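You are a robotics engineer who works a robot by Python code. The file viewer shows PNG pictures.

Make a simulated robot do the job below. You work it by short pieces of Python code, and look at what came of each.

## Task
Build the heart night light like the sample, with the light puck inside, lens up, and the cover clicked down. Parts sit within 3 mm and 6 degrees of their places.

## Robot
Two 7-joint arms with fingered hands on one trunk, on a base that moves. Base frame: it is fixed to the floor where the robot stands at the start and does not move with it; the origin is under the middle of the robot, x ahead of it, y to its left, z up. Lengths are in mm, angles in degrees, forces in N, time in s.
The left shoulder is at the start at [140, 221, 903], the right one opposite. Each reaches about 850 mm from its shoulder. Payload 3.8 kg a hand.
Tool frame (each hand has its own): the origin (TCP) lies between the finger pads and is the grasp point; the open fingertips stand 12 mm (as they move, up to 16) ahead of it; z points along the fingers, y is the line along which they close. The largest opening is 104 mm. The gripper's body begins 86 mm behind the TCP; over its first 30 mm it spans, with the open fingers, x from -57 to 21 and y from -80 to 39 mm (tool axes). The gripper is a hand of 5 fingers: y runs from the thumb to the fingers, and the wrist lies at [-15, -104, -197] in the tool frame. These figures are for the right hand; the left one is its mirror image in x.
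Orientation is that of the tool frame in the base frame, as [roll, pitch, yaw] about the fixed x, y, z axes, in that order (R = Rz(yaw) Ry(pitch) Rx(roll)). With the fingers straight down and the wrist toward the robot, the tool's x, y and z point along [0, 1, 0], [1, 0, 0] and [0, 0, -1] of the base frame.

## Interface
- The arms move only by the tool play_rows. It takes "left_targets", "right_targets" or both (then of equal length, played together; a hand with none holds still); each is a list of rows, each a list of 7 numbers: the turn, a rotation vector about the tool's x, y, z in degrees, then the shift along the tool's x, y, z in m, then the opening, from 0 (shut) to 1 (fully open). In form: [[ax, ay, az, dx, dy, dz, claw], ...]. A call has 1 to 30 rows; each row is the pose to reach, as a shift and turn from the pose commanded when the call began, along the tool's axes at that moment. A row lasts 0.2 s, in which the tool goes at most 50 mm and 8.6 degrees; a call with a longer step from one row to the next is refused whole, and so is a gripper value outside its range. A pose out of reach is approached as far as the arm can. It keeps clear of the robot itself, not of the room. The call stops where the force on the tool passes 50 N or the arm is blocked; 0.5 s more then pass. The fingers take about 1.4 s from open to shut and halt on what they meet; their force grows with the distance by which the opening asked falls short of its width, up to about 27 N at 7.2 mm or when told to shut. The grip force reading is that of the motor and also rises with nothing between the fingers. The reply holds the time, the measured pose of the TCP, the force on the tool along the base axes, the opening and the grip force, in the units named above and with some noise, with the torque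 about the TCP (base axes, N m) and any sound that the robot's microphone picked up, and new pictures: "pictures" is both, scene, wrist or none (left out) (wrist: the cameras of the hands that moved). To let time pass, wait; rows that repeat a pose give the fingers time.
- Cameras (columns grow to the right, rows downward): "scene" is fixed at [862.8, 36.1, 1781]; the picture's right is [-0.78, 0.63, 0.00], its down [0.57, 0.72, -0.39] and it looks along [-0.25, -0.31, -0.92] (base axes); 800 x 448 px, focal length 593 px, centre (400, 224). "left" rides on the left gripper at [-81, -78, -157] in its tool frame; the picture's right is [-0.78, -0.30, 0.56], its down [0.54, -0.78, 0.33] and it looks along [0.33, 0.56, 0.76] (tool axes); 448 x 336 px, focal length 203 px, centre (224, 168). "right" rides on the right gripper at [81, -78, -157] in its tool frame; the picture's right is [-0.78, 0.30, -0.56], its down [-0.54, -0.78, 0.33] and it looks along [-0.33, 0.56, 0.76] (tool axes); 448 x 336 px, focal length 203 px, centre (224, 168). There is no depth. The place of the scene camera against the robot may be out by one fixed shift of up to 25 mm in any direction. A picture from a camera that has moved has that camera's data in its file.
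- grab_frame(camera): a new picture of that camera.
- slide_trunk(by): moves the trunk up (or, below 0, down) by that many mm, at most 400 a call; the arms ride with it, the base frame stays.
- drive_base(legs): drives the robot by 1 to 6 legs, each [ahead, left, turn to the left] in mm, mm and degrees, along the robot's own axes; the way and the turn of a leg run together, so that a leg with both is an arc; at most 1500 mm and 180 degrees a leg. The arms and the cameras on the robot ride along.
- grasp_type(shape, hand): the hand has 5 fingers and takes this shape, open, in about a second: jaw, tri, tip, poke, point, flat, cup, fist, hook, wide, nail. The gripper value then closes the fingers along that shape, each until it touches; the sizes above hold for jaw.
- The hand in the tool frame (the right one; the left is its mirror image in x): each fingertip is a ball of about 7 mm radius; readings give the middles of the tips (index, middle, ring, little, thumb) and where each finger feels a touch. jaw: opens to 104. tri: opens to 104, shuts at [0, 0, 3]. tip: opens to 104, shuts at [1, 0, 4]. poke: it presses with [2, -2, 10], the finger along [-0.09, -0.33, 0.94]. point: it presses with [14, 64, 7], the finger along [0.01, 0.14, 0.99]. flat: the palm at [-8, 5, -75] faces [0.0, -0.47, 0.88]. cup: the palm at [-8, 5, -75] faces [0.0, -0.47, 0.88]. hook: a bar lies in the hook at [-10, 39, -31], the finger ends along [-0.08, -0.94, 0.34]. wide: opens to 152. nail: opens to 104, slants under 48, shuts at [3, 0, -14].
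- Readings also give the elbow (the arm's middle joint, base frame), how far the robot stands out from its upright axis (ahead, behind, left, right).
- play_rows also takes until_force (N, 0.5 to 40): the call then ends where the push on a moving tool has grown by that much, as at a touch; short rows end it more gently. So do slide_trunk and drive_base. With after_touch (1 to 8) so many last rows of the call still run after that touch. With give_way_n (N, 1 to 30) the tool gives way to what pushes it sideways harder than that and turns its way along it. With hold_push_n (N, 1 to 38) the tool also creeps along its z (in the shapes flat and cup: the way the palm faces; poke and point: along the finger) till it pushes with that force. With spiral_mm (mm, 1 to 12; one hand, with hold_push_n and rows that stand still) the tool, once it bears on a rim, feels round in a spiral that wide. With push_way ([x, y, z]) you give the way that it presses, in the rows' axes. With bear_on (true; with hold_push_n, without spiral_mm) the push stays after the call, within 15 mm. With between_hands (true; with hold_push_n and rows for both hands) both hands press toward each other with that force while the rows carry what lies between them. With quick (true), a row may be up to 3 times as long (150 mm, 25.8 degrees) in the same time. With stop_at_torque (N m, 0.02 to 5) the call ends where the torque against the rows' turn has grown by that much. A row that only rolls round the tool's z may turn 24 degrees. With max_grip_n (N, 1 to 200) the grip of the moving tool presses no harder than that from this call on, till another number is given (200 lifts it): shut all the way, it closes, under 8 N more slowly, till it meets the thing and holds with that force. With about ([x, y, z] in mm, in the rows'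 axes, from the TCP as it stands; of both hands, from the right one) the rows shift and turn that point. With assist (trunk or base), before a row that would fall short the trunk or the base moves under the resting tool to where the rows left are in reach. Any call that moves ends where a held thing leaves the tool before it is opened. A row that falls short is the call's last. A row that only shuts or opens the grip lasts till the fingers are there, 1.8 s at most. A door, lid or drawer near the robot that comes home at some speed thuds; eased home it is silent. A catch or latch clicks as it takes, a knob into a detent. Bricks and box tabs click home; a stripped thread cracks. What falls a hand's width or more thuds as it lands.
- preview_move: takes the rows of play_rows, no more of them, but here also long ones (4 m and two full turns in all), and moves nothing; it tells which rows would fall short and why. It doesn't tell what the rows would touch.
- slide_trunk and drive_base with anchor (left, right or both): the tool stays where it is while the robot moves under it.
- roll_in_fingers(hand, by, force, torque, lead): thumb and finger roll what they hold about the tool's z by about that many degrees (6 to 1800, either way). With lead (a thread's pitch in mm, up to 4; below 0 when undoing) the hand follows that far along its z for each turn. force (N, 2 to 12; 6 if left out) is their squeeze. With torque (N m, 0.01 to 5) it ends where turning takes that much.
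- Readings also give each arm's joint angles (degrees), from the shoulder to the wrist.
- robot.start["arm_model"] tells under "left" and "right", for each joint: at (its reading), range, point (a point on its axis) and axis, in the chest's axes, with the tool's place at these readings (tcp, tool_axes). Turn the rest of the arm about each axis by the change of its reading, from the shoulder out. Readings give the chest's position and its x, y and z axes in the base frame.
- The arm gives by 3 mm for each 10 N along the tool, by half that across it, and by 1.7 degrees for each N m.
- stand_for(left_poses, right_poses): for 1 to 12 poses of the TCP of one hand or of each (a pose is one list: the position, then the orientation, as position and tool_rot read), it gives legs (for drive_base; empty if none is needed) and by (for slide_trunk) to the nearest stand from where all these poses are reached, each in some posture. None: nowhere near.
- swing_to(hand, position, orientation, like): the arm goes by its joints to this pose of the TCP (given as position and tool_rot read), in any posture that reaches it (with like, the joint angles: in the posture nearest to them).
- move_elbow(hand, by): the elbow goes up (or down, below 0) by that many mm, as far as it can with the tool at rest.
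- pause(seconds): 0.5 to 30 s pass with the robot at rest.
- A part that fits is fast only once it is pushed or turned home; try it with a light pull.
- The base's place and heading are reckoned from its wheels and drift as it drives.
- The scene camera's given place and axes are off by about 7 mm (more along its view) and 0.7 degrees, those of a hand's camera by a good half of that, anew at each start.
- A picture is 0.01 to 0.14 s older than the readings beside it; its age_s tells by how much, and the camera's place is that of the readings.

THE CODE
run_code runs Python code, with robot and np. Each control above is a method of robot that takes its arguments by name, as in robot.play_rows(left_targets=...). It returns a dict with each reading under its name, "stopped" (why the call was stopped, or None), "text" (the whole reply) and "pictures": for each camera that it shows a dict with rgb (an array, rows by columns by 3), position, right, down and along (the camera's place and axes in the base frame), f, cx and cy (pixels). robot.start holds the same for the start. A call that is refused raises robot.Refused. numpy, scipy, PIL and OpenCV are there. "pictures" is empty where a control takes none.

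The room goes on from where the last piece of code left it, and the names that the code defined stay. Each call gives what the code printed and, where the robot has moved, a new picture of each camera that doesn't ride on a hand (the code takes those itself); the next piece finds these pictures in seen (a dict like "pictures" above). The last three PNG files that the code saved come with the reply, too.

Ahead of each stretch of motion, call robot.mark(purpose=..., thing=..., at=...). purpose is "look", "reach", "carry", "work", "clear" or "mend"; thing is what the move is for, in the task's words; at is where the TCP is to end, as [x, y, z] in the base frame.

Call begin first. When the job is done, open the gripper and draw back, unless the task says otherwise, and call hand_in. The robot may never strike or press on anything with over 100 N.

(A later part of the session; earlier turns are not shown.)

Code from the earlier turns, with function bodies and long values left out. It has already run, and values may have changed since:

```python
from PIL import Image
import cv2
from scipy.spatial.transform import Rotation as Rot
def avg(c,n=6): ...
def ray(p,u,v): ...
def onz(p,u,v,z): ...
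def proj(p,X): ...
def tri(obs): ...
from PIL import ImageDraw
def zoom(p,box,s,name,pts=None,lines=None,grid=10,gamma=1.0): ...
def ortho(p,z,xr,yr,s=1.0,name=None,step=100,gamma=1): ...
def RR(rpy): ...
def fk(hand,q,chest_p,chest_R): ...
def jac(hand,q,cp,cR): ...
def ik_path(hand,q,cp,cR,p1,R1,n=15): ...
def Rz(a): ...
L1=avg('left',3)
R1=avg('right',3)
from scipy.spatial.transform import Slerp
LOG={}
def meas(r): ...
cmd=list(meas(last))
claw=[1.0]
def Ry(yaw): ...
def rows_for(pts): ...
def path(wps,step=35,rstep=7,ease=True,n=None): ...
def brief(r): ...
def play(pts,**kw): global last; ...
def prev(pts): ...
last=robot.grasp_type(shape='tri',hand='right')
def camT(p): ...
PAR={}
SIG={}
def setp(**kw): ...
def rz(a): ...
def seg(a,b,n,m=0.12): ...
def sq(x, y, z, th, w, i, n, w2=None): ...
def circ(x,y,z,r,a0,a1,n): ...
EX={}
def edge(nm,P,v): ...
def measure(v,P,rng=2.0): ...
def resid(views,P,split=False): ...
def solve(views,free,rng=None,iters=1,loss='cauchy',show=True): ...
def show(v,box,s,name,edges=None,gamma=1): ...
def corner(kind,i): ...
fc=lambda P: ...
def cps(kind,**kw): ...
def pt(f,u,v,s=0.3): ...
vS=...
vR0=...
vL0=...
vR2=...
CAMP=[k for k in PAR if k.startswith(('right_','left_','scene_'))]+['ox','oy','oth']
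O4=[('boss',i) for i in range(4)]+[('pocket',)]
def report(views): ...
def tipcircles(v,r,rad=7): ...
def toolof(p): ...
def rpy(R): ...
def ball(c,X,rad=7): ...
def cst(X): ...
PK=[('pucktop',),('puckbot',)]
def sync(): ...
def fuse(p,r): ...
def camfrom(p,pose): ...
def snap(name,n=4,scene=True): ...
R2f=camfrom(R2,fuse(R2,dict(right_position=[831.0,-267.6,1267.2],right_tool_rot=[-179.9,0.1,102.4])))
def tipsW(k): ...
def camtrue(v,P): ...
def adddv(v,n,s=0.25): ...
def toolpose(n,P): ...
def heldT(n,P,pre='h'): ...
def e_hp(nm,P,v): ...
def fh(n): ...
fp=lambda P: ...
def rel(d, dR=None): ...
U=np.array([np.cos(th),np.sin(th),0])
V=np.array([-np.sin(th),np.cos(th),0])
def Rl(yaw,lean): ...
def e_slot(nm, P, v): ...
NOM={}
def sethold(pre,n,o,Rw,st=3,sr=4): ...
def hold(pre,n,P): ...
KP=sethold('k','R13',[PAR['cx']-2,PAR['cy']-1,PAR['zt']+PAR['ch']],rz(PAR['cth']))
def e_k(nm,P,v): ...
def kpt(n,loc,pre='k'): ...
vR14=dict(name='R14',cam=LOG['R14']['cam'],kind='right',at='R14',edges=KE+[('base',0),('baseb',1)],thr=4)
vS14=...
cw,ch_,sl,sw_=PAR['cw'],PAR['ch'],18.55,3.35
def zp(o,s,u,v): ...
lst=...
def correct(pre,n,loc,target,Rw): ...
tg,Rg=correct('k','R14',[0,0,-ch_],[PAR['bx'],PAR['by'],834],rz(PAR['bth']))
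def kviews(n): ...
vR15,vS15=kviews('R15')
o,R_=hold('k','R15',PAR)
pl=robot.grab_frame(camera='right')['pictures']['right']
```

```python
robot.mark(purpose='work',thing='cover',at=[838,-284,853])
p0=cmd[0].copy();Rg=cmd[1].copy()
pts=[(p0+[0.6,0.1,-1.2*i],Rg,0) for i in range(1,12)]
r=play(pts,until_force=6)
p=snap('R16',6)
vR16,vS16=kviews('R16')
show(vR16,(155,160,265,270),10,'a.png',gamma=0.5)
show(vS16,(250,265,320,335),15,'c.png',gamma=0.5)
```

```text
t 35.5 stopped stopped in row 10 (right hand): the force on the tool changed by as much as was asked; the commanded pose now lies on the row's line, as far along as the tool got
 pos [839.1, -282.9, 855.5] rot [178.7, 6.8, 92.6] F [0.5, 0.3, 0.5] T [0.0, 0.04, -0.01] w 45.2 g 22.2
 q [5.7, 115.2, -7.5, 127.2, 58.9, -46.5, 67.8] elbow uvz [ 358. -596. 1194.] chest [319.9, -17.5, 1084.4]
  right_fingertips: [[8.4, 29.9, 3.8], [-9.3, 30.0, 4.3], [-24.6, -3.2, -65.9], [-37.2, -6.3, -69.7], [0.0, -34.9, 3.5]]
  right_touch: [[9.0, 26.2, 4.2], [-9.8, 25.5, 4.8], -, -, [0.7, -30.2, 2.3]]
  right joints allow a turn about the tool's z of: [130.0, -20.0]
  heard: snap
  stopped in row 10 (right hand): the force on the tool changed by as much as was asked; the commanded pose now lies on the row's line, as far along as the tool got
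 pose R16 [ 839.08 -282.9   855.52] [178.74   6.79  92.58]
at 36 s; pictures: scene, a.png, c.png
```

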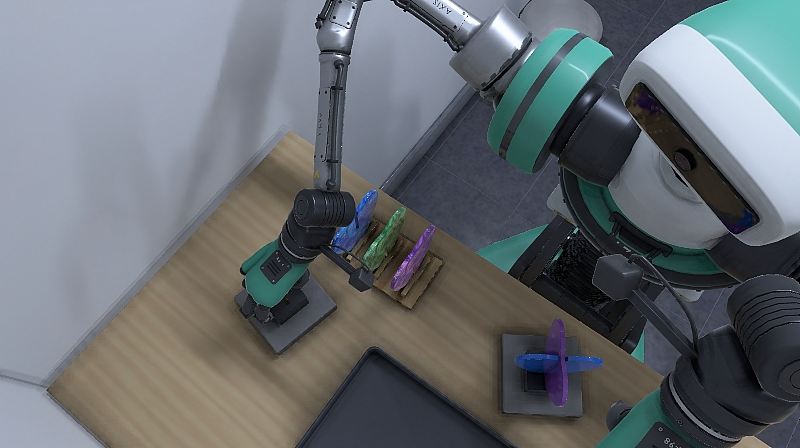

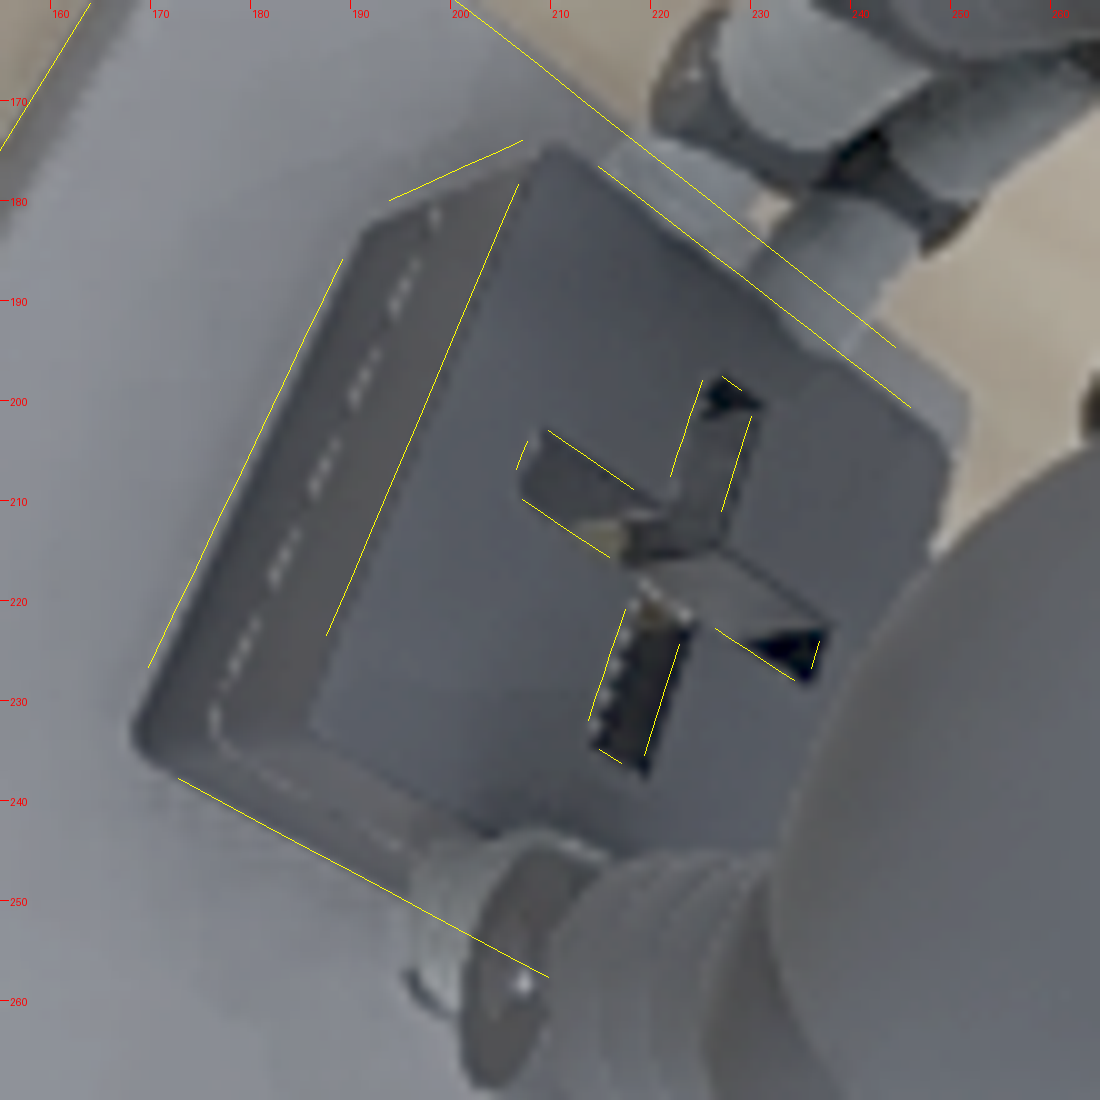

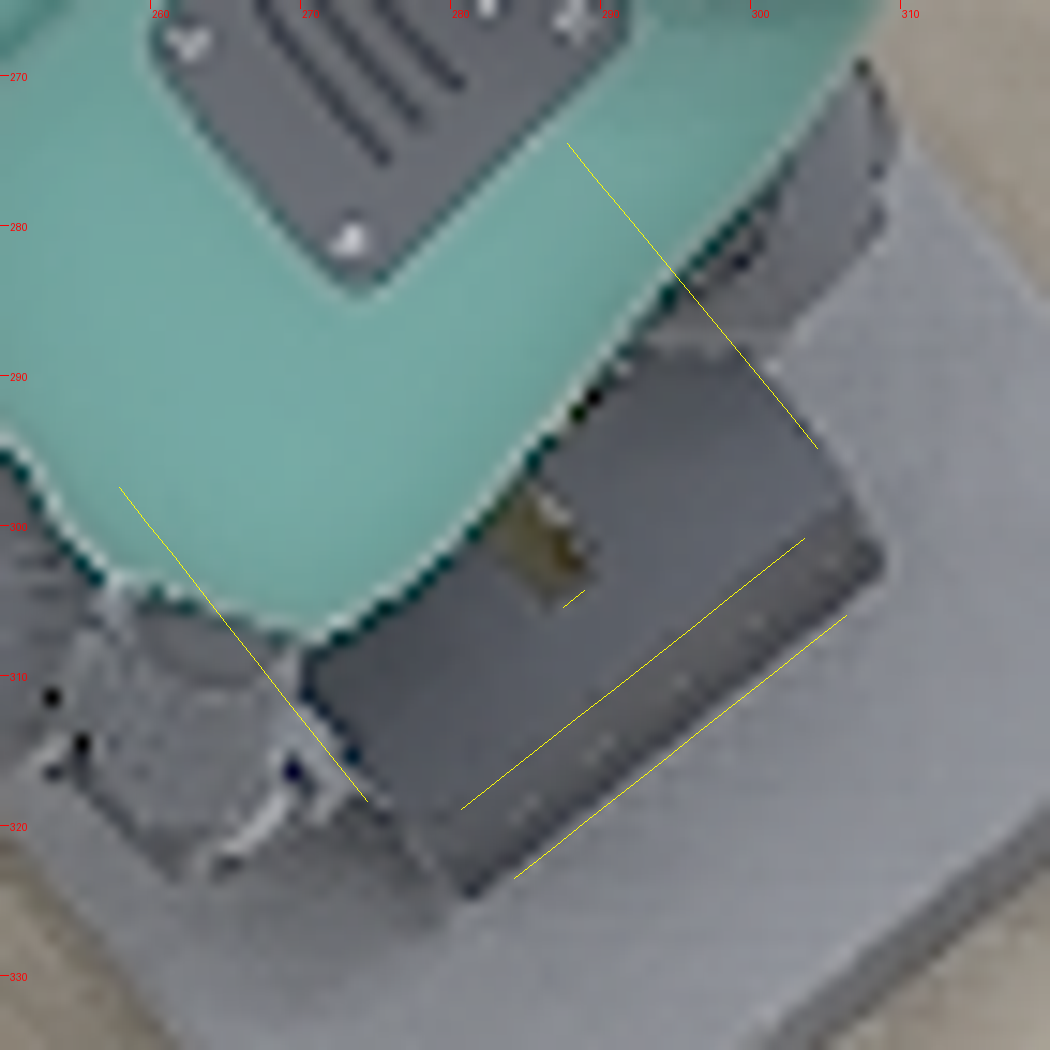

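```python
cmd[:]=LOG['R16']['cam']['pose']
p0=cmd[0].copy();Rg=cmd[1].copy()
r=play([(p0+[0,0,-1.2*i],Rg,0) for i in range(1,7)],until_force=14)
p1=cmd[0].copy()
print('went down',p0-np.array(r['right_position']))
```

```text
t 36.9 stopped None
 pos [839.4, -283.0, 855.6] rot [178.4, 6.8, 92.3] F [0.4, -0.4, 12.8] T [0.03, 0.07, -0.11] w 45.5 g 21.9
 q [5.3, 114.7, -7.3, 127.2, 58.0, -46.7, 68.3] elbow uvz [ 359. -596. 1192.] chest [319.8, -17.4, 1086.0]
  right_fingertips: [[8.9, 29.9, 4.5], [-8.6, 29.6, 4.2], [-24.6, -3.2, -65.9], [-37.2, -6.3, -69.7], [-1.4, -34.7, 2.7]]
  right_touch: [[7.4, 25.8, 3.9], [-9.0, 26.1, 4.3], -, -, [-0.2, -31.4, 3.3]]
  right joints allow a turn about the tool's z of: [130.0, -20.0]
went down [-0.32  0.1  -0.08]
at 37 s; pictures: scene
```

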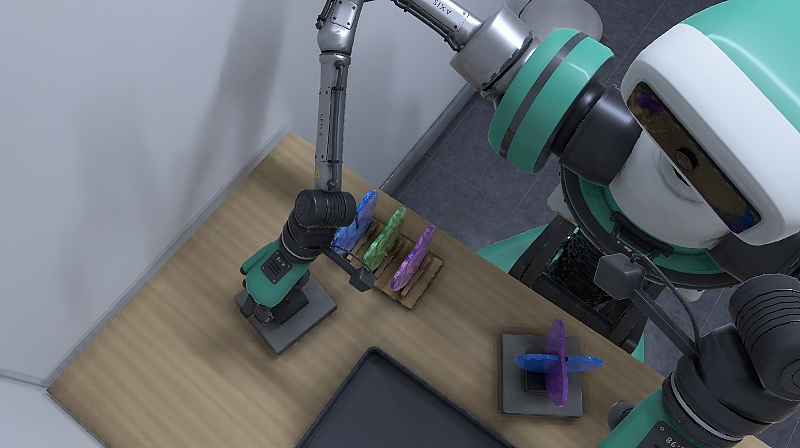

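```python
r=play([(p0+[0,0,z],Rg,0) for z in(-4,-1,1.5,3.2,4.2,4.2,4.2)])
print('rose',np.array(r['right_position'])-p0)
```

```text
t 38.3 stopped None
 pos [838.9, -284.5, 856.4] rot [178.9, 6.6, 92.6] F [-0.9, -0.2, -7.6] T [-0.02, -0.03, -0.04] w 45.3 g 22.1
 q [6.5, 115.1, -8.0, 127.5, 59.1, -46.7, 67.6] elbow uvz [ 357. -595. 1195.] chest [321.0, -18.5, 1085.4]
  right_mean force: [0.14, 0.75, -7.45]
  right_fingertips: [[8.7, 30.2, 4.4], [-9.3, 30.5, 3.4], [-24.6, -3.2, -65.9], [-37.2, -6.3, -69.7], [0.4, -34.3, 3.4]]
  right_touch: [[9.4, 25.5, 3.9], [-8.8, 26.0, 3.5], -, -, [0.2, -31.7, 3.2]]
  right joints allow a turn about the tool's z of: [130.0, -20.0]
rose [-0.18 -1.6   0.88]
at 38 s; pictures: scene
```

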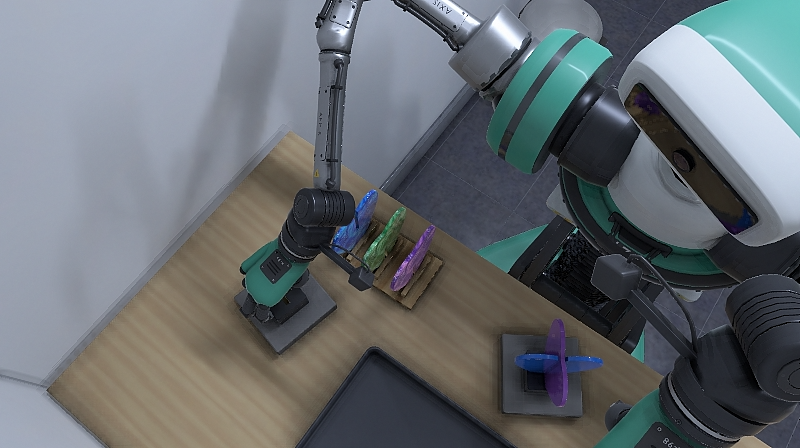

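```python
vL1=dict(name='L1',cam=L1,kind='left',pre=True,edges=O4+PK+[('base',0),('baseb',1)])
vR1=dict(name='R1',cam=R1,kind='right',pre=True,edges=O4+PK)
solve([vL0,vL1],[k for k in CAMP if k.startswith('left')],rng=2,iters=3);report([vL0,vL1])
zoom(L1,(330,25,448,145),10,'a.png')
zoom(R2f,(0,255,130,336),10,'b.png')
def tr(*obs): 
    X,e=tri([(camtrue(v,PAR),u,w) for v,u,w in obs]);return np.round([X@U,X@V,X[2]],1),e
print('rack nl',tr((vS,443,262),(vR0,89.75,154),(vL0,376.6,105.6)))
print('rack fl',tr((vS,410.6,309.4),(vR0,103.1,116.9),(vL0,331,87.1)))
print('rack fr',onz(camtrue(vS,PAR),327.8,255.6,805)@np.array([U,V]).T)
```

```text
left_t0=-0.28±1.83  left_r0=-0.13±0.11  left_t1=2.09±1.61  left_r1=0.64±0.13  left_t2=-7.13±1.37  left_r2=0.38±0.13
L0 pucktop:+0.36/0.06(11); puckbot:+0.03/0.26(12)
L1 boss0:+0.38/0.71(10); boss1:-0.03/0.13(10); boss2:+0.21/0.70(10); boss3:+0.37/0.69(10); pocket:-0.25/0.53(30); pucktop:+0.03/0.10(14); puckbot:+0.24/0.10(12); base0:-0.38/0.05(14); baseb1:+0.03/0.06(10)
rack nl (array([ 515.5, -334.1,  805.2]), [array([-0.3,  0.7]), array([-1.1,  0.7]), array([ 0.3, -1.2])])
rack fl (array([ 614.4, -331. ,  805. ]), [array([0.2, 0.4]), array([-0.2,  0.4]), array([ 0. , -0.5])])
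rack fr [ 619.04 -501.54]
at 38 s; pictures: a.png, b.png
```

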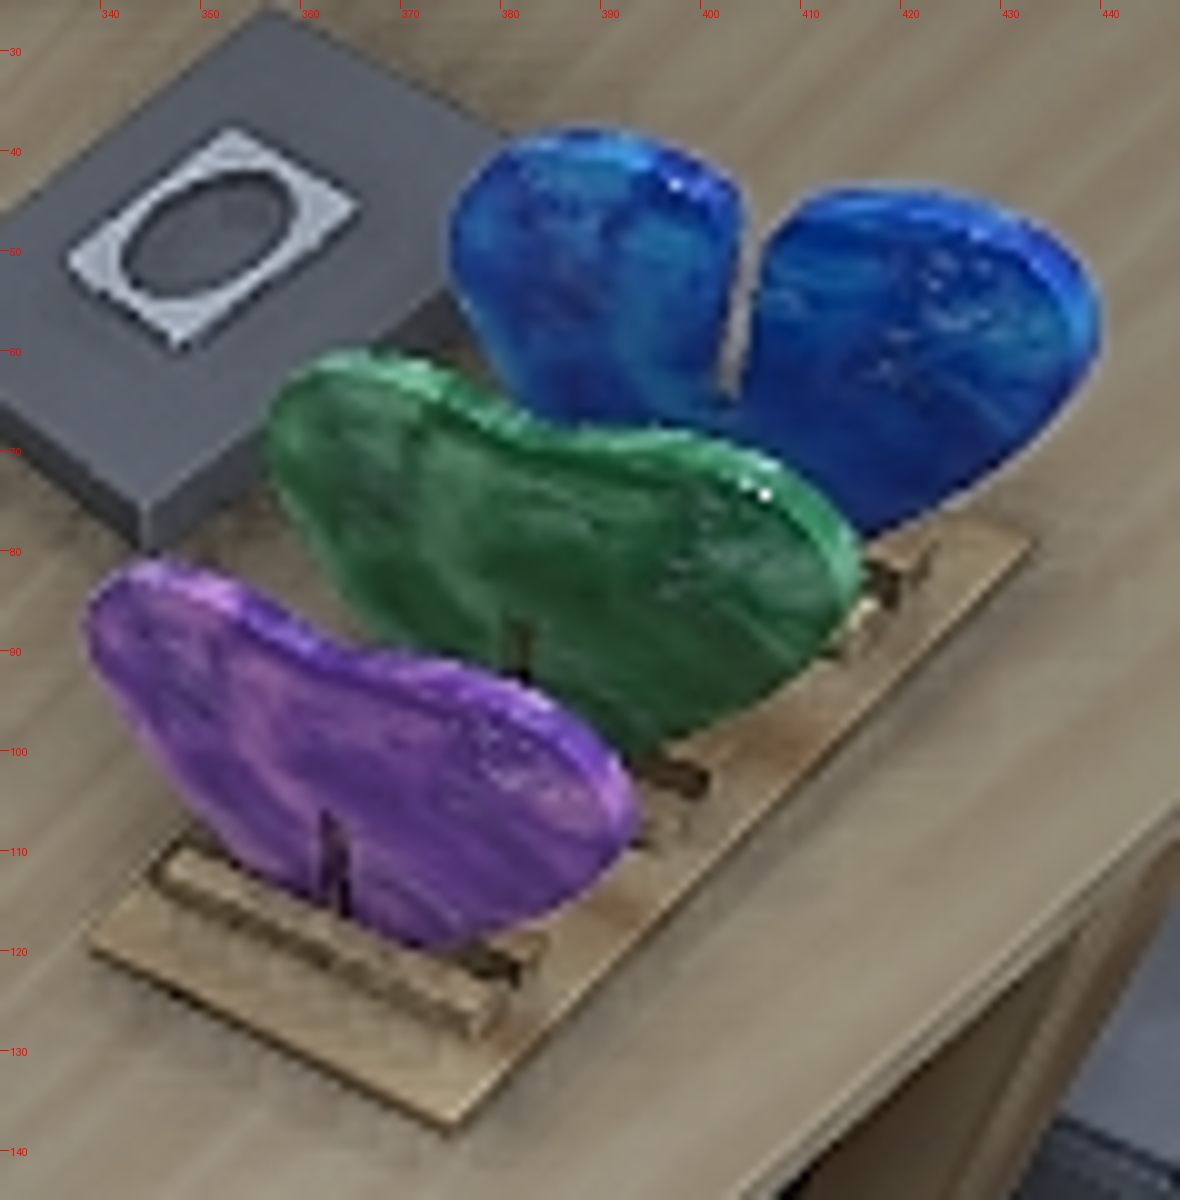

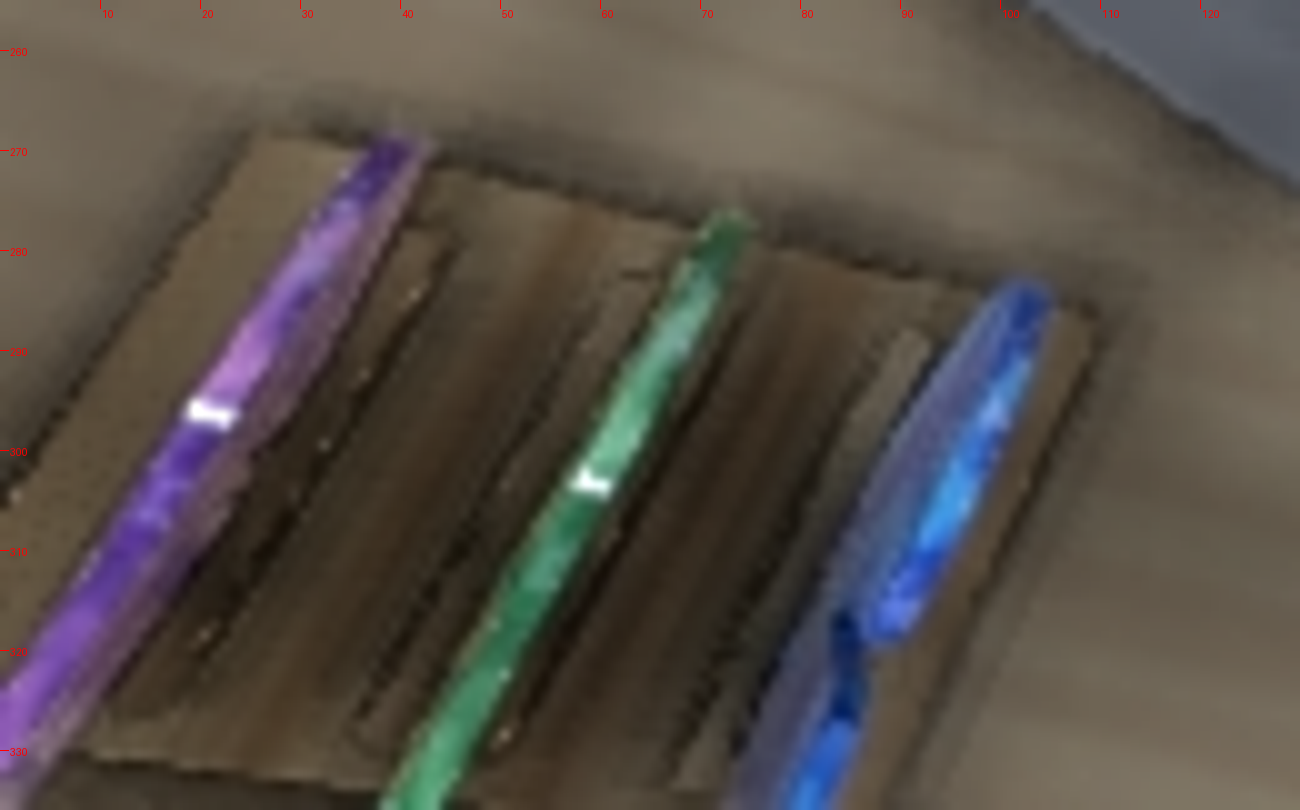

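```python
vL1['pts']=cps('boss',C=(336.8,51.2),D=(353.4,37.7),A=(366.2,45.8),B=(347.9,60.1))
vL0['m']=[];vL1['m']=[]
LP=[k for k in CAMP if k.startswith('left')]
solve([vL0,vL1],LP,loss=None);solve([vL0,vL1],LP,rng=1,iters=2);report([vL0,vL1])
def plane(c,o,ex,xr,zr,s=6,name=None,lines=None):
    xs=np.arange(xr[0],xr[1],1/s);zs=np.arange(zr[1],zr[0],-1/s);X,Z=np.meshgrid(xs,zs)
    W=np.array(o)+X[...,None]*np.array(ex)+Z[...,None]*np.array([0,0,1.])
    uv=proj(c,W)-0.5;a=cv2.remap(c['rgb'],uv[...,0].astype(np.float32),uv[...,1].astype(np.float32),cv2.INTER_CUBIC)
    im=Image.fromarray(a);d=ImageDraw.Draw(im)
    for x in range(int(xr[0]),int(xr[1]),10):
        d.text(((x-xr[0])*s,0),str(x),fill='red')
        for z in range(int(zr[0]),int(zr[1]),10):
            u,v=(x-xr[0])*s,(zr[1]-z)*s;d.ellipse([u-1,v-1,u+1,v+1],fill='red')
    for z in range(int(zr[0]),int(zr[1]),10): d.text((0,(zr[1]-z)*s-5),str(z),fill='red')
    for L in (lines or []): d.line([((x-xr[0])*s,(zr[1]-z)*s) for x,z in L],fill='yellow')
    if name: im.save(name)
    return im
for v,uvs in [(vR2,[(21,296),(59,303.3),(95,305)]),(vR0,[(113,131.7),(147,139),(175,150)])]:
    print([np.round(onz(camtrue(v,PAR),*uv,903)@np.array([U,V]).T,1) for uv in uvs])
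ex=rz(17.4)@[1,0,0];ey=rz(17.4)@[0,1,0]
o=565.5*U-361*V+ey*3
plane(camtrue(vL0,PAR),o,ex,(-80,80),(790,930),name='a.png')
o=569*U-473*V+ey*3
plane(camtrue(vL1,PAR),o,ex,(-80,80),(790,930),name='b.png')
plane(camtrue(vS,PAR),o,ex,(-80,80),(790,930),name='c.png')
```

```text
left_t0=2.09±2.08  left_r0=0.02±0.18  left_t1=0.86±2.09  left_r1=0.54±0.17  left_t2=-3.73±2.11  left_r2=0.30±0.20
left_t0=-0.21±1.82  left_r0=-0.14±0.11  left_t1=1.80±1.58  left_r1=0.62±0.13  left_t2=-7.18±1.35  left_r2=0.40±0.12
L0 pucktop:+0.36/0.05(12); puckbot:+0.04/0.26(12)
L1 boss0:-0.08/0.05(9); boss1:-0.03/0.13(10); boss2:-0.13/0.12(10); boss3:+0.03/0.05(10); pocket:-0.03/0.09(30); pucktop:+0.03/0.10(14); puckbot:+0.25/0.10(12); base0:-0.38/0.06(14); baseb1:+0.03/0.05(10)
[array([ 583.2, -359.7]), array([ 584.6, -417.2]), array([ 593.7, -474.6])]
[array([ 533.2, -363.5]), array([ 543.7, -423.3]), array([ 542.2, -483.3])]
at 38 s; pictures: a.png, b.png, c.png
```

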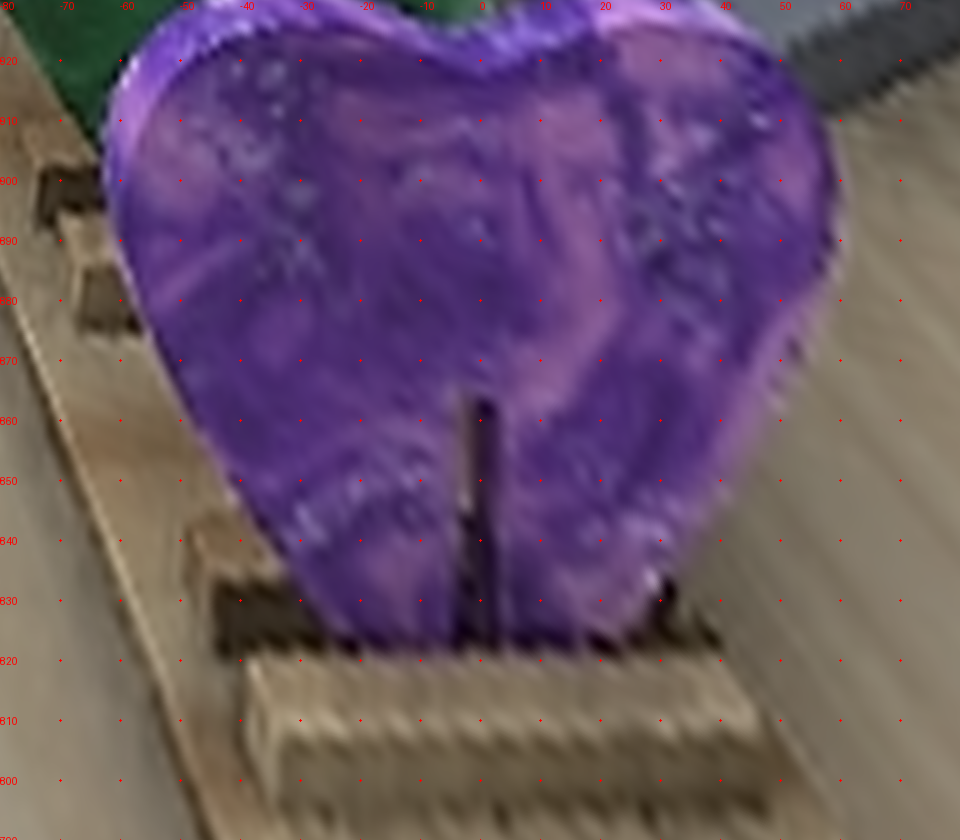

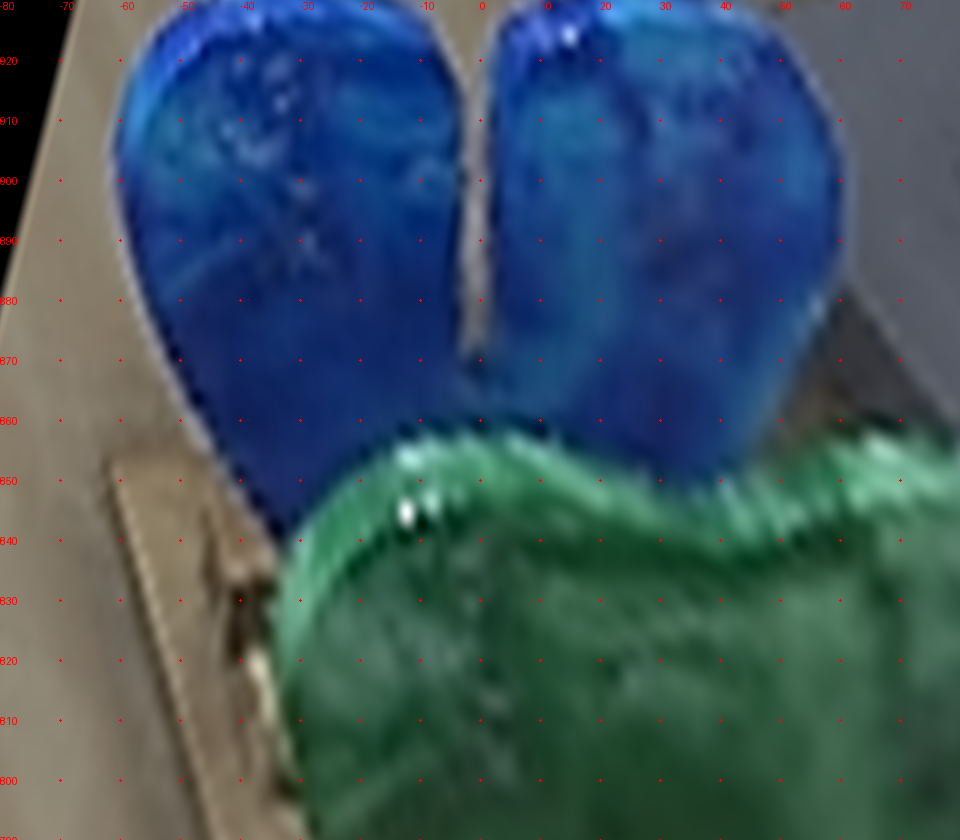

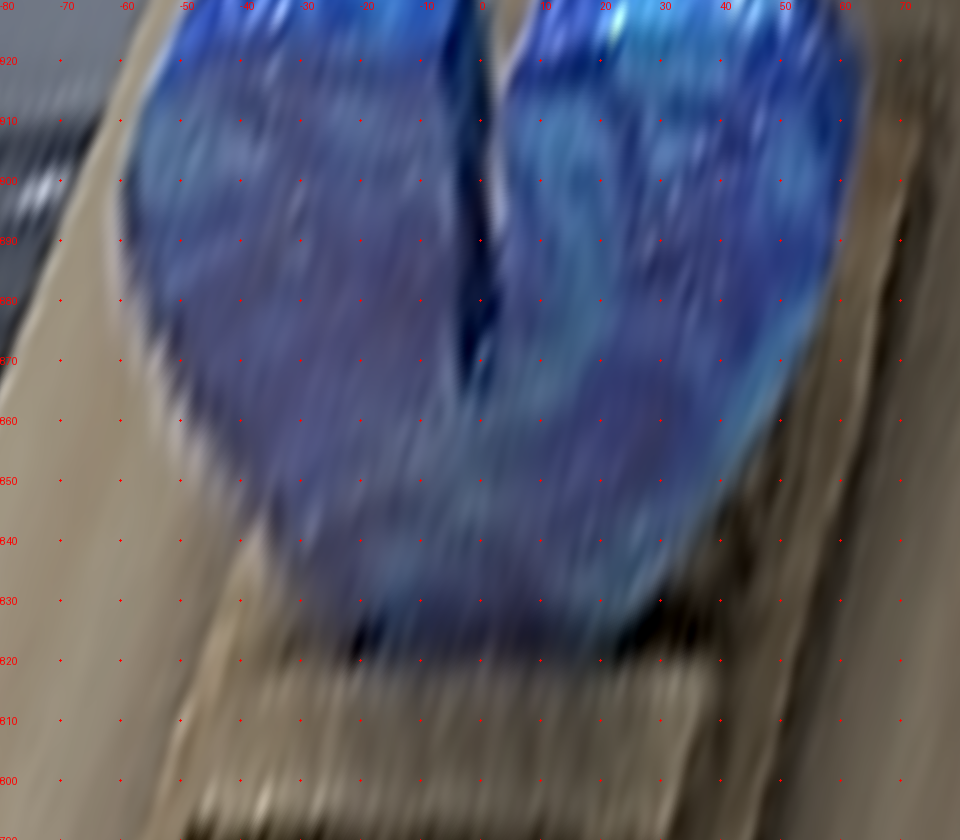

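```python
from scipy.interpolate import CubicSpline
HO=np.array([(23,18),(32,29),(42,45),(52,65),(58,82),(60,95),(57,106),(50,114),(40,119),(30,120),(20,118.5),(10,115)],float)
ht=np.r_[0,np.cumsum(np.linalg.norm(np.diff(HO,axis=0),axis=1))]
hs=CubicSpline(ht,HO);tt_=hs(ht,1);HN=np.stack([tt_[:,1],-tt_[:,0]],1);HN/=np.linalg.norm(HN,axis=1)[:,None]
for i in range(len(HO)): setp(**{f'o{i}':(0,1.5)})
setp(tk=(3,0.2),hsw=(3.3,0.3),hsz=(60,1.5),tabw=(18,1),tabh=(13,2))
OUT=[f'o{i}' for i in range(len(HO))]
_c={}
def outline(P,t):
    key=tuple(P[k] for k in OUT)
    if key not in _c:
        if len(_c)>200:_c.clear()
        _c[key]=CubicSpline(ht,HO+HN*np.array(key)[:,None])
    return _c[key](t),_c[key](t,1)
def hpose(h,P,v):
    if h in NOM: return hold(h,v['at'],P)
    R_=rz(P[h+'c'])@Rot.from_rotvec([P[h+'a'],P[h+'b'],0],degrees=True).as_matrix()
    return np.array([P[h+'x'],P[h+'y'],P[h+'z']]),R_
def e_heart(nm,P,v):
    # ('H',heart,part,side,t0,t1,n,face)  face: 'sil','near' or +-1
    _,h,part,sd,t0,t1,n,face=nm;o,R_=hpose(h,P,v)
    t=np.linspace(t0,t1,n)
    if part=='o': xy,d=outline(P,t*ht[-1]);d=d/np.linalg.norm(d,axis=1)[:,None];nr=np.stack([d[:,1],-d[:,0]],1)
    elif part=='slot': xy=np.stack([P['hsw']+0*t,t],1);d=np.tile([0,1.],(n,1));nr=np.tile([-1.,0],(n,1))
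    elif part=='tab': xy=np.stack([P['tabw']+0*t,t],1);d=np.tile([0,1.],(n,1));nr=np.tile([1.,0],(n,1))
    elif part=='bot': xy=np.stack([t,0*t],1);d=np.tile([1.,0],(n,1));nr=np.tile([0,-1.],(n,1))
    elif part=='endT': xy=np.stack([t,P['hsz']+0*t],1);d=np.tile([1.,0],(n,1));nr=np.tile([0,1.],(n,1))
    elif part=='endB': xy=np.stack([t,P['hsz']+0*t],1);d=np.tile([1.,0],(n,1));nr=np.tile([0,-1.],(n,1))
    m=np.array([sd,1.]);xy=xy*m;d=d*m;nr=nr*m
    key=(nm,)
    if key not in v.setdefault('_f',{}) or v.get('_re'):
        c=R_.T@(camtrue(v,P)['position']-o);near=np.sign(c[1])
        vis=((c[[0,2]]-xy)*nr).sum(1)>0
        v['_f'][key]=np.where(vis,-near,near) if face=='sil' else (np.full(n,near) if face=='near' else np.full(n,face))
    X=np.stack([xy[:,0],v['_f'][key]*P['tk'],xy[:,1]],1);D=np.stack([d[:,0],0*t,d[:,1]],1)
    return X@R_.T+o,(X+0.1*D)@R_.T+o
EX['H']=e_heart
def HE(h,sd,t0,t1,n=None,part='o',face='sil'): return ('H',h,part,sd,t0,t1,n or max(3,int((t1-t0)*28)),face)
for h,(u_,v_) in dict(bl=(568,-473),pu=(565,-361)).items():
    X=u_*U+v_*V;setp(**{h+'x':(X[0],4),h+'y':(X[1],4),h+'z':(805,1),h+'a':(0,1.5),h+'b':(0,0.7),h+'c':(17.4,1.5)})
BL=['bl'+a for a in 'xyzabc'];PU=['pu'+a for a in 'xyzabc']
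def hv(v,edges,**kw): return dict({k:v[k] for k in v if k in('cam','kind','pre','dv','at')},name='h'+v['name'],edges=edges,s=0.5,thr=12,**kw)
hS=hv(vS,[HE('bl',1,0.1,0.95),HE('bl',-1,0.15,0.95),HE('pu',1,0.1,1),HE('pu',-1,0.15,1),HE('bl',1,80,110,6,'slot'),HE('bl',-1,80,110,6,'slot')])
hL0=hv(vL0,[HE('pu',1,0.05,1),HE('pu',-1,0.05,1),HE('pu',1,25,55,6,'slot','near'),HE('pu',-1,25,55,6,'slot','near')])
hL1=hv(vL1,[HE('pu',1,0.05,1),HE('pu',-1,0.05,1),HE('bl',1,0.3,0.92),HE('bl',-1,0.2,0.92),HE('bl',1,72,105,6,'slot'),HE('bl',-1,72,105,6,'slot')])
hR0=hv(vR0,[HE('bl',1,0.1,0.95),HE('bl',-1,0.2,0.95),HE('pu',1,0.55,1,face=1),HE('pu',-1,0.55,1,face=1),HE('pu',1,0.55,1,face=-1),HE('pu',-1,0.55,1,face=-1)])
hR2=hv(vR2,[HE('bl',1,0.2,0.95),HE('pu',1,0.2,1)])
HV=[hS,hL0,hL1,hR0,hR2]
solve(HV,BL+PU,rng=2.5,iters=2,show=False)
solve(HV,BL+PU+OUT+['tk'],rng=1.5,iters=3);report(HV)
show(hS,(320,180,450,320),8,'a.png');show(hL1,(330,25,448,145),9,'b.png');show(hR0,(90,85,195,175),11,'c.png')
```

```text
blx=675.91±0.66  bly=-300.22±0.50  blz=806.34±0.57  bla=0.28±0.31  blb=0.04±0.44  blc=17.40±0.15  pux=643.87±0.51  puy=-195.44±0.32  puz=803.83±0.53  pua=0.16±0.20  pub=-0.15±0.33  puc=17.59±0.13  o0=0.30±1.32  o1=0.01±0.57  o2=-0.17±0.42  o3=0.57±0.36  o4=0.38±0.27  o5=-0.77±0.29  o6=-1.16±0.37  o7=-0.59±0.51  o8=-0.02±0.64  o9=0.59±0.62  o10=0.79±0.60  o11=0.59±0.74  tk=2.91±0.09
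hS Hblo10.10.9523sil:-0.11/0.46(21); Hblo-10.150.9522sil:+0.08/0.21(22); Hpuo10.1125sil:-0.31/0.32(23); Hpuo-10.15123sil:-0.12/0.43(22); Hblslot1801106sil:-0.67/0.29(6); Hblslot-1801106sil:-0.64/0.30(6)
hL0 Hpuo10.05126sil:-0.01/0.42(18); Hpuo-10.05126sil:-0.10/0.51(26); Hpuslot125556near:-0.06/0.23(6); Hpuslot-125556near:+0.50/0.53(6)
hL1 Hpuo10.05126sil:-0.14/0.60(22); Hpuo-10.05126sil:-0.17/0.40(23); Hblo10.30.9217sil:+0.08/0.39(16); Hblo-10.20.9220sil:-0.03/0.15(20); Hblslot1721056sil:+0.29/0.18(6); Hblslot-1721056sil:-0.11/0.15(6)
hR0 Hblo10.10.9523sil:-0.25/0.44(23); Hblo-10.20.9521sil:-0.17/0.55(20); Hpuo10.551121:+0.18/0.46(12); Hpuo-10.551121:-0.15/0.17(12); Hpuo10.55112-1:+0.12/0.69(12); Hpuo-10.55112-1:-0.81/0.30(12)
hR2 Hblo10.20.9521sil:+0.21/0.20(21); Hpuo10.2122sil:-0.19/0.46(21)
at 38 s; pictures: a.png, b.png, c.png
```

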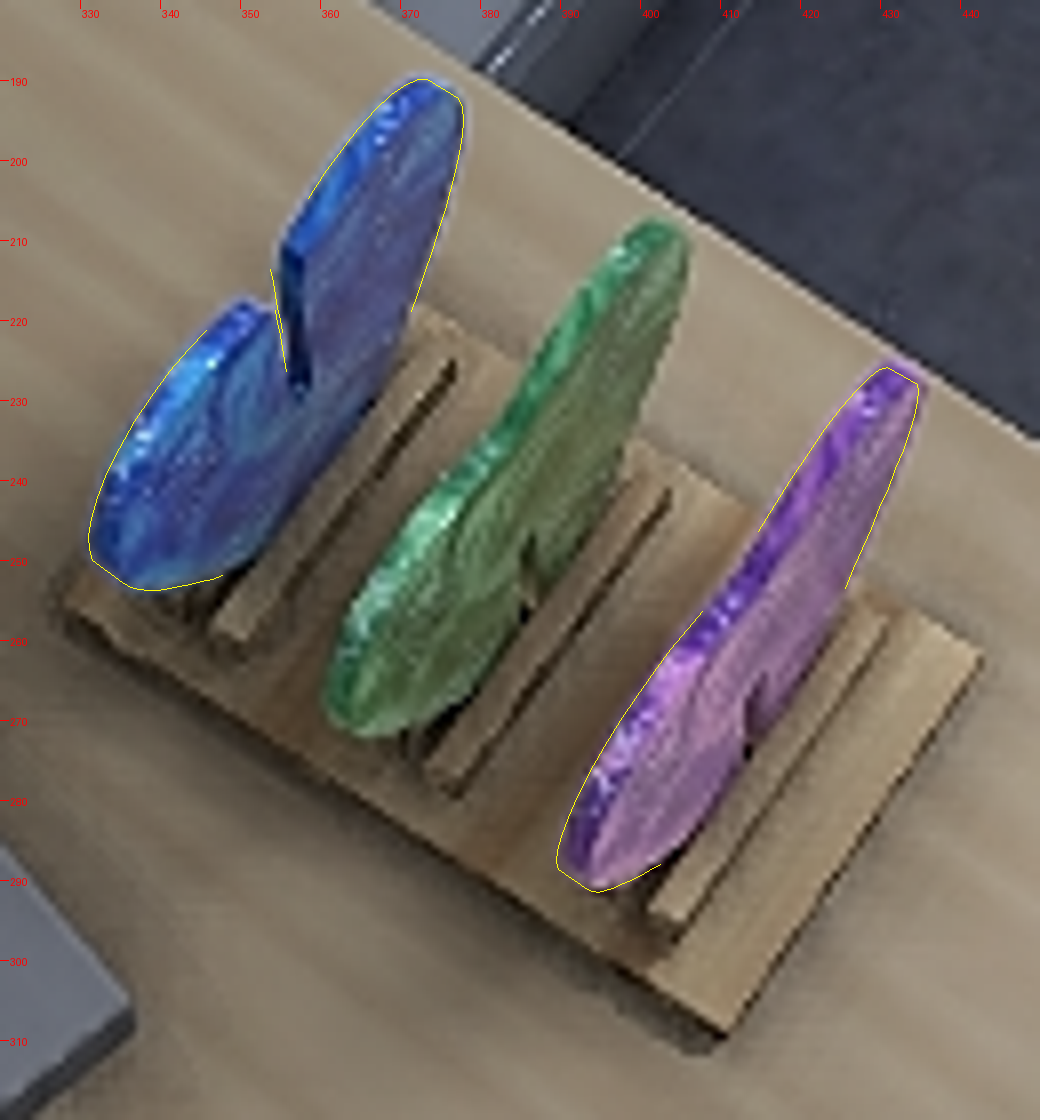

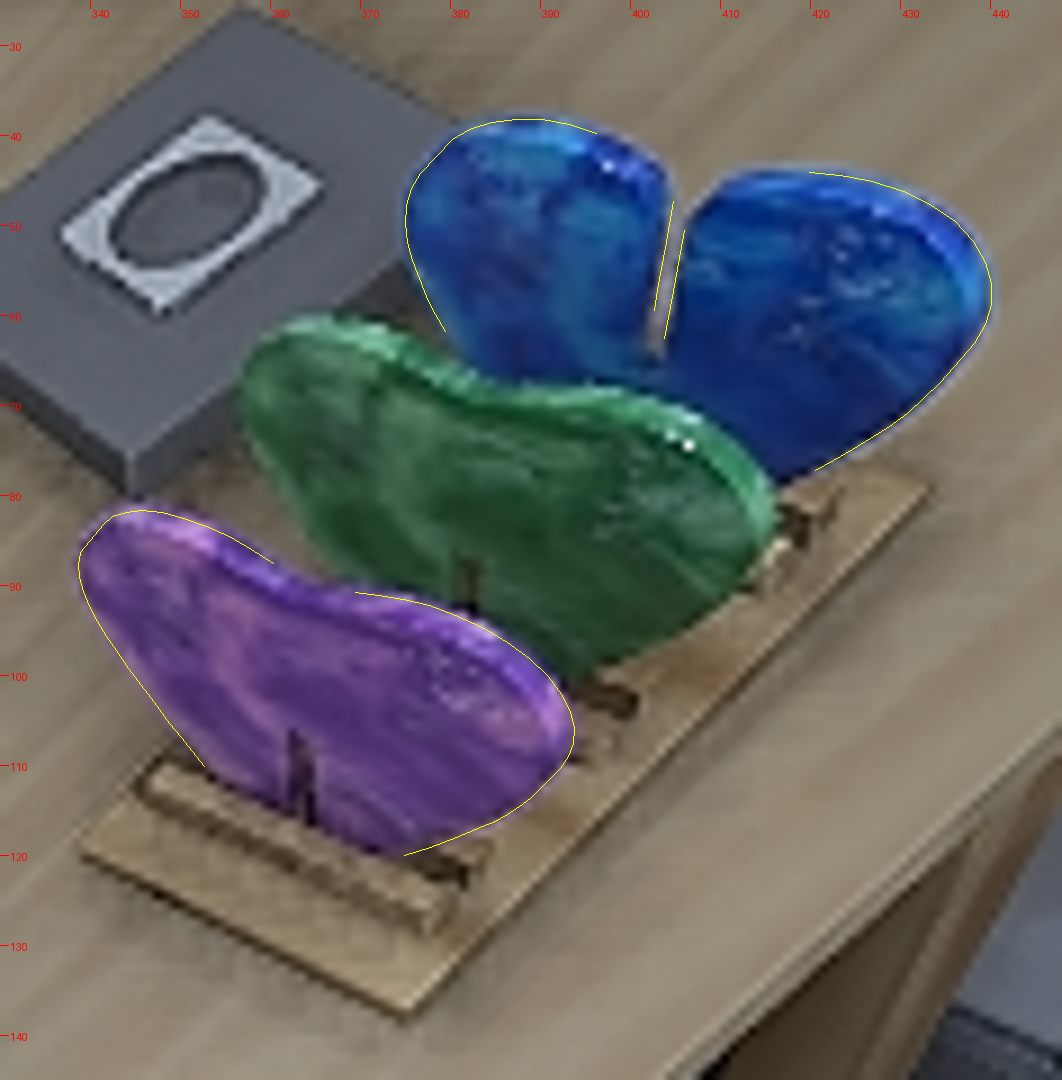

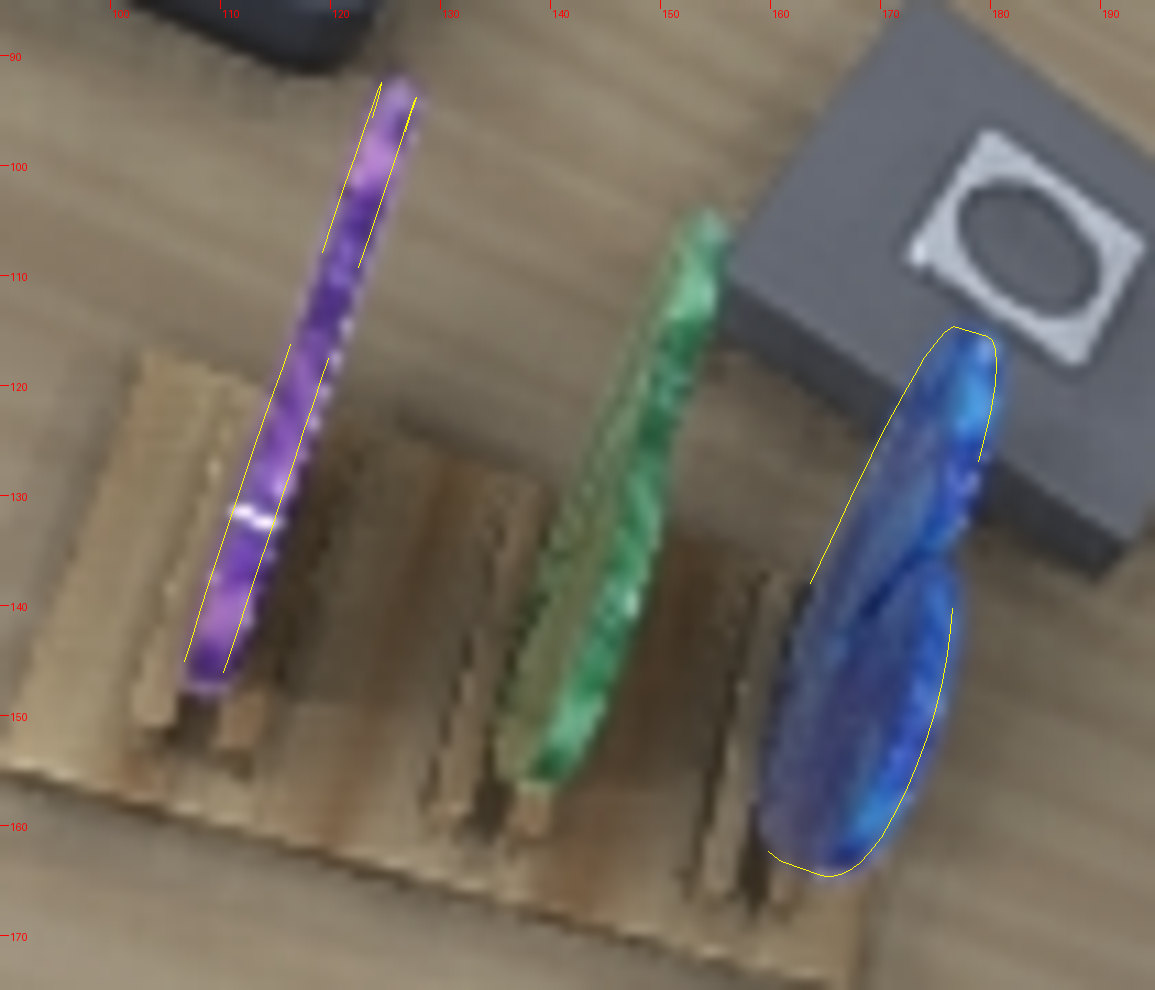

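```python
def hgrasp(h,off,z):
    ex=rz(PAR[h+'c'])@[1,0,0];return np.array([PAR[h+'x'],PAR[h+'y'],z])+ex*off,Ry(180+PAR[h+'c'])
Gb,Rgb=hgrasp('bl',21,903)
Gb=Gb+Rgb@[0,1.5,0]
print(Gb)
p0=LOG['R16']['cam']['pose'][0].copy();Rg=cmd[1].copy()
save=(cmd[0].copy(),cmd[1].copy(),claw[0])
cmd[:]=[p0+[0,0,4],Rg];claw[0]=0.7
P2=path([(p0+[0,0,35],Rl(97,5),0.7),([800,-288,945],Rl(135,2),0.5),([745,-292,965],Rl(170,0),0.32),(Gb+[0,0,52],Rgb,0.23)],step=30,rstep=7.0)
cmd[:]=save[:2];claw[0]=save[2]
P1=[(p0+[0,0,0.5],Rg,0.0),(p0+[0,0,0.5],Rg,0.7),(p0+[0,0,4],Rg,0.7)]
print(len(P2))
prev(P1+P2)
cp=np.array(last['chest position']);cR=np.array(last['chest axes']).T
q=last['right_joint angles']
for p_,R_,c_ in P2[::3]+[P2[-1],(Gb,Rgb,0)]:
    q,e,pts_,_=ik_path('right',q,cp,cR,p_,R_,3);print(np.round(q),round(e,1),[np.round([x@U,x@V,x[2]]) for x in pts_[3:6:2]])
```

```text
[ 695.5  -292.51  903.  ]
20
every row is in reach
right fingertips at the last pose, as now bent (base frame): [[677.0, -268.0, 951.0], [694.0, -261.0, 951.0], [720.0, -290.0, 1021.0], [732.0, -288.0, 1025.0], [705.0, -327.0, 952.0]]
[ 11. 117. -10. 127.  66. -44.  62.] 0.0 [array([ 350., -591., 1204.]), array([ 627., -474., 1072.])]
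[ 21. 120. -16. 125.  87. -37.  34.] 0.0 [array([ 324., -585., 1218.]), array([ 623., -501., 1109.])]
[ 37. 116. -26. 122. 109. -41.  -3.] 0.0 [array([ 292., -594., 1193.]), array([ 610., -534., 1133.])]
[ 50. 112. -34. 119. 125. -53. -33.] 0.0 [array([ 278., -602., 1165.]), array([ 604., -563., 1150.])]
[ 56. 109. -38. 115. 134. -66. -54.] 0.0 [array([ 277., -607., 1150.]), array([ 605., -581., 1161.])]
[ 59. 108. -39. 115. 138. -77. -69.] 0.0 [array([ 280., -609., 1142.]), array([ 608., -583., 1161.])]
[ 60. 107. -40. 116. 140. -84. -79.] 0.0 [array([ 281., -610., 1138.]), array([ 608., -576., 1155.])]
[ 60. 107. -41. 116. 140. -85. -81.] 0.0 [array([ 281., -611., 1138.]), array([ 608., -574., 1152.])]
[ 57. 107. -47. 118. 137. -78. -86.] 0.0 [array([ 283., -611., 1137.]), array([ 608., -574., 1100.])]
at 38 s; pictures: scene
```

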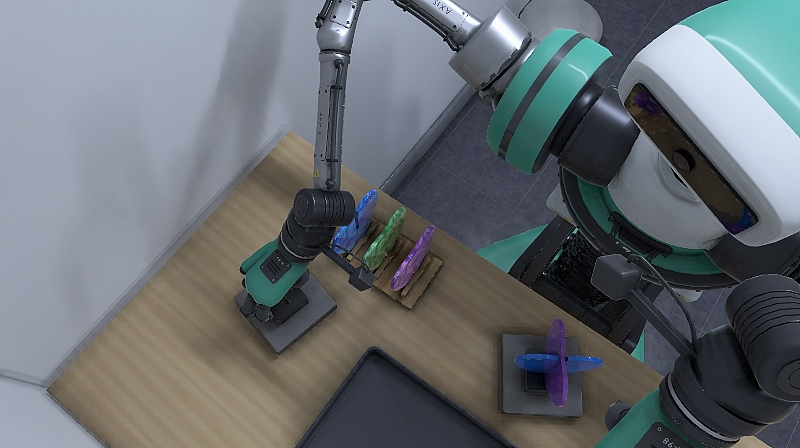

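```python
robot.mark(purpose='clear',thing='cover',at=list(p0+[0,0,4]))
r=play(P1[:2])
robot.mark(purpose='reach',thing='blue heart',at=list(Gb))
r=play(P1[2:]+P2)
p=snap('R17',6)
vR17=dict(name='R17',cam=p,kind='right',at='R17',edges=[HE('bl',1,0.0,0.95),HE('bl',-1,0.0,0.95),HE('pu',1,0.3,1),HE('pu',-1,0.3,1)],s=0.5,thr=12);adddv(vR17,'R17',0.7)
show(vR17,(0,0,448,336),3,'a.png')
```

```text
t 40.2 stopped None
 pos [838.8, -284.0, 856.0] rot [178.7, 6.8, 92.5] F [0.0, 0.4, -0.1] T [-0.01, -0.02, -0.02] w 73.1 g 0.1
 q [6.2, 114.9, -7.9, 127.5, 58.8, -46.7, 67.7] elbow uvz [ 359. -595. 1193.] chest [320.7, -18.3, 1085.2]
  right_fingertips: [[8.9, 43.9, 4.2], [-8.7, 43.2, 3.5], [-25.0, -8.1, -57.3], [-36.3, -7.6, -61.4], [-0.1, -44.8, 3.6]]
  right joints allow a turn about the tool's z of: [130.0, -20.0]
t 44.9 stopped None
 pos [695.2, -293.1, 955.3] rot [180.0, 0.1, -162.4] F [-0.2, -0.1, -0.5] T [0.0, 0.01, -0.01] w 25.0 g 0.1
 q [60.7, 106.8, -41.6, 116.0, 139.8, -85.6, -81.7] elbow uvz [ 280. -607. 1135.] chest [320.7, -18.3, 1085.0]
  right_fingertips: [[7.9, 17.8, 4.1], [-8.6, 18.2, 4.2], [-24.8, -7.2, -55.8], [-36.3, -7.6, -61.4], [-0.1, -18.6, 2.0]]
  right joints allow a turn about the tool's z of: [80.0, -40.0]
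 pose R17 [ 695.09 -293.15  955.17] [ 179.97    0.11 -162.41]
at 45 s; pictures: scene, a.png
```

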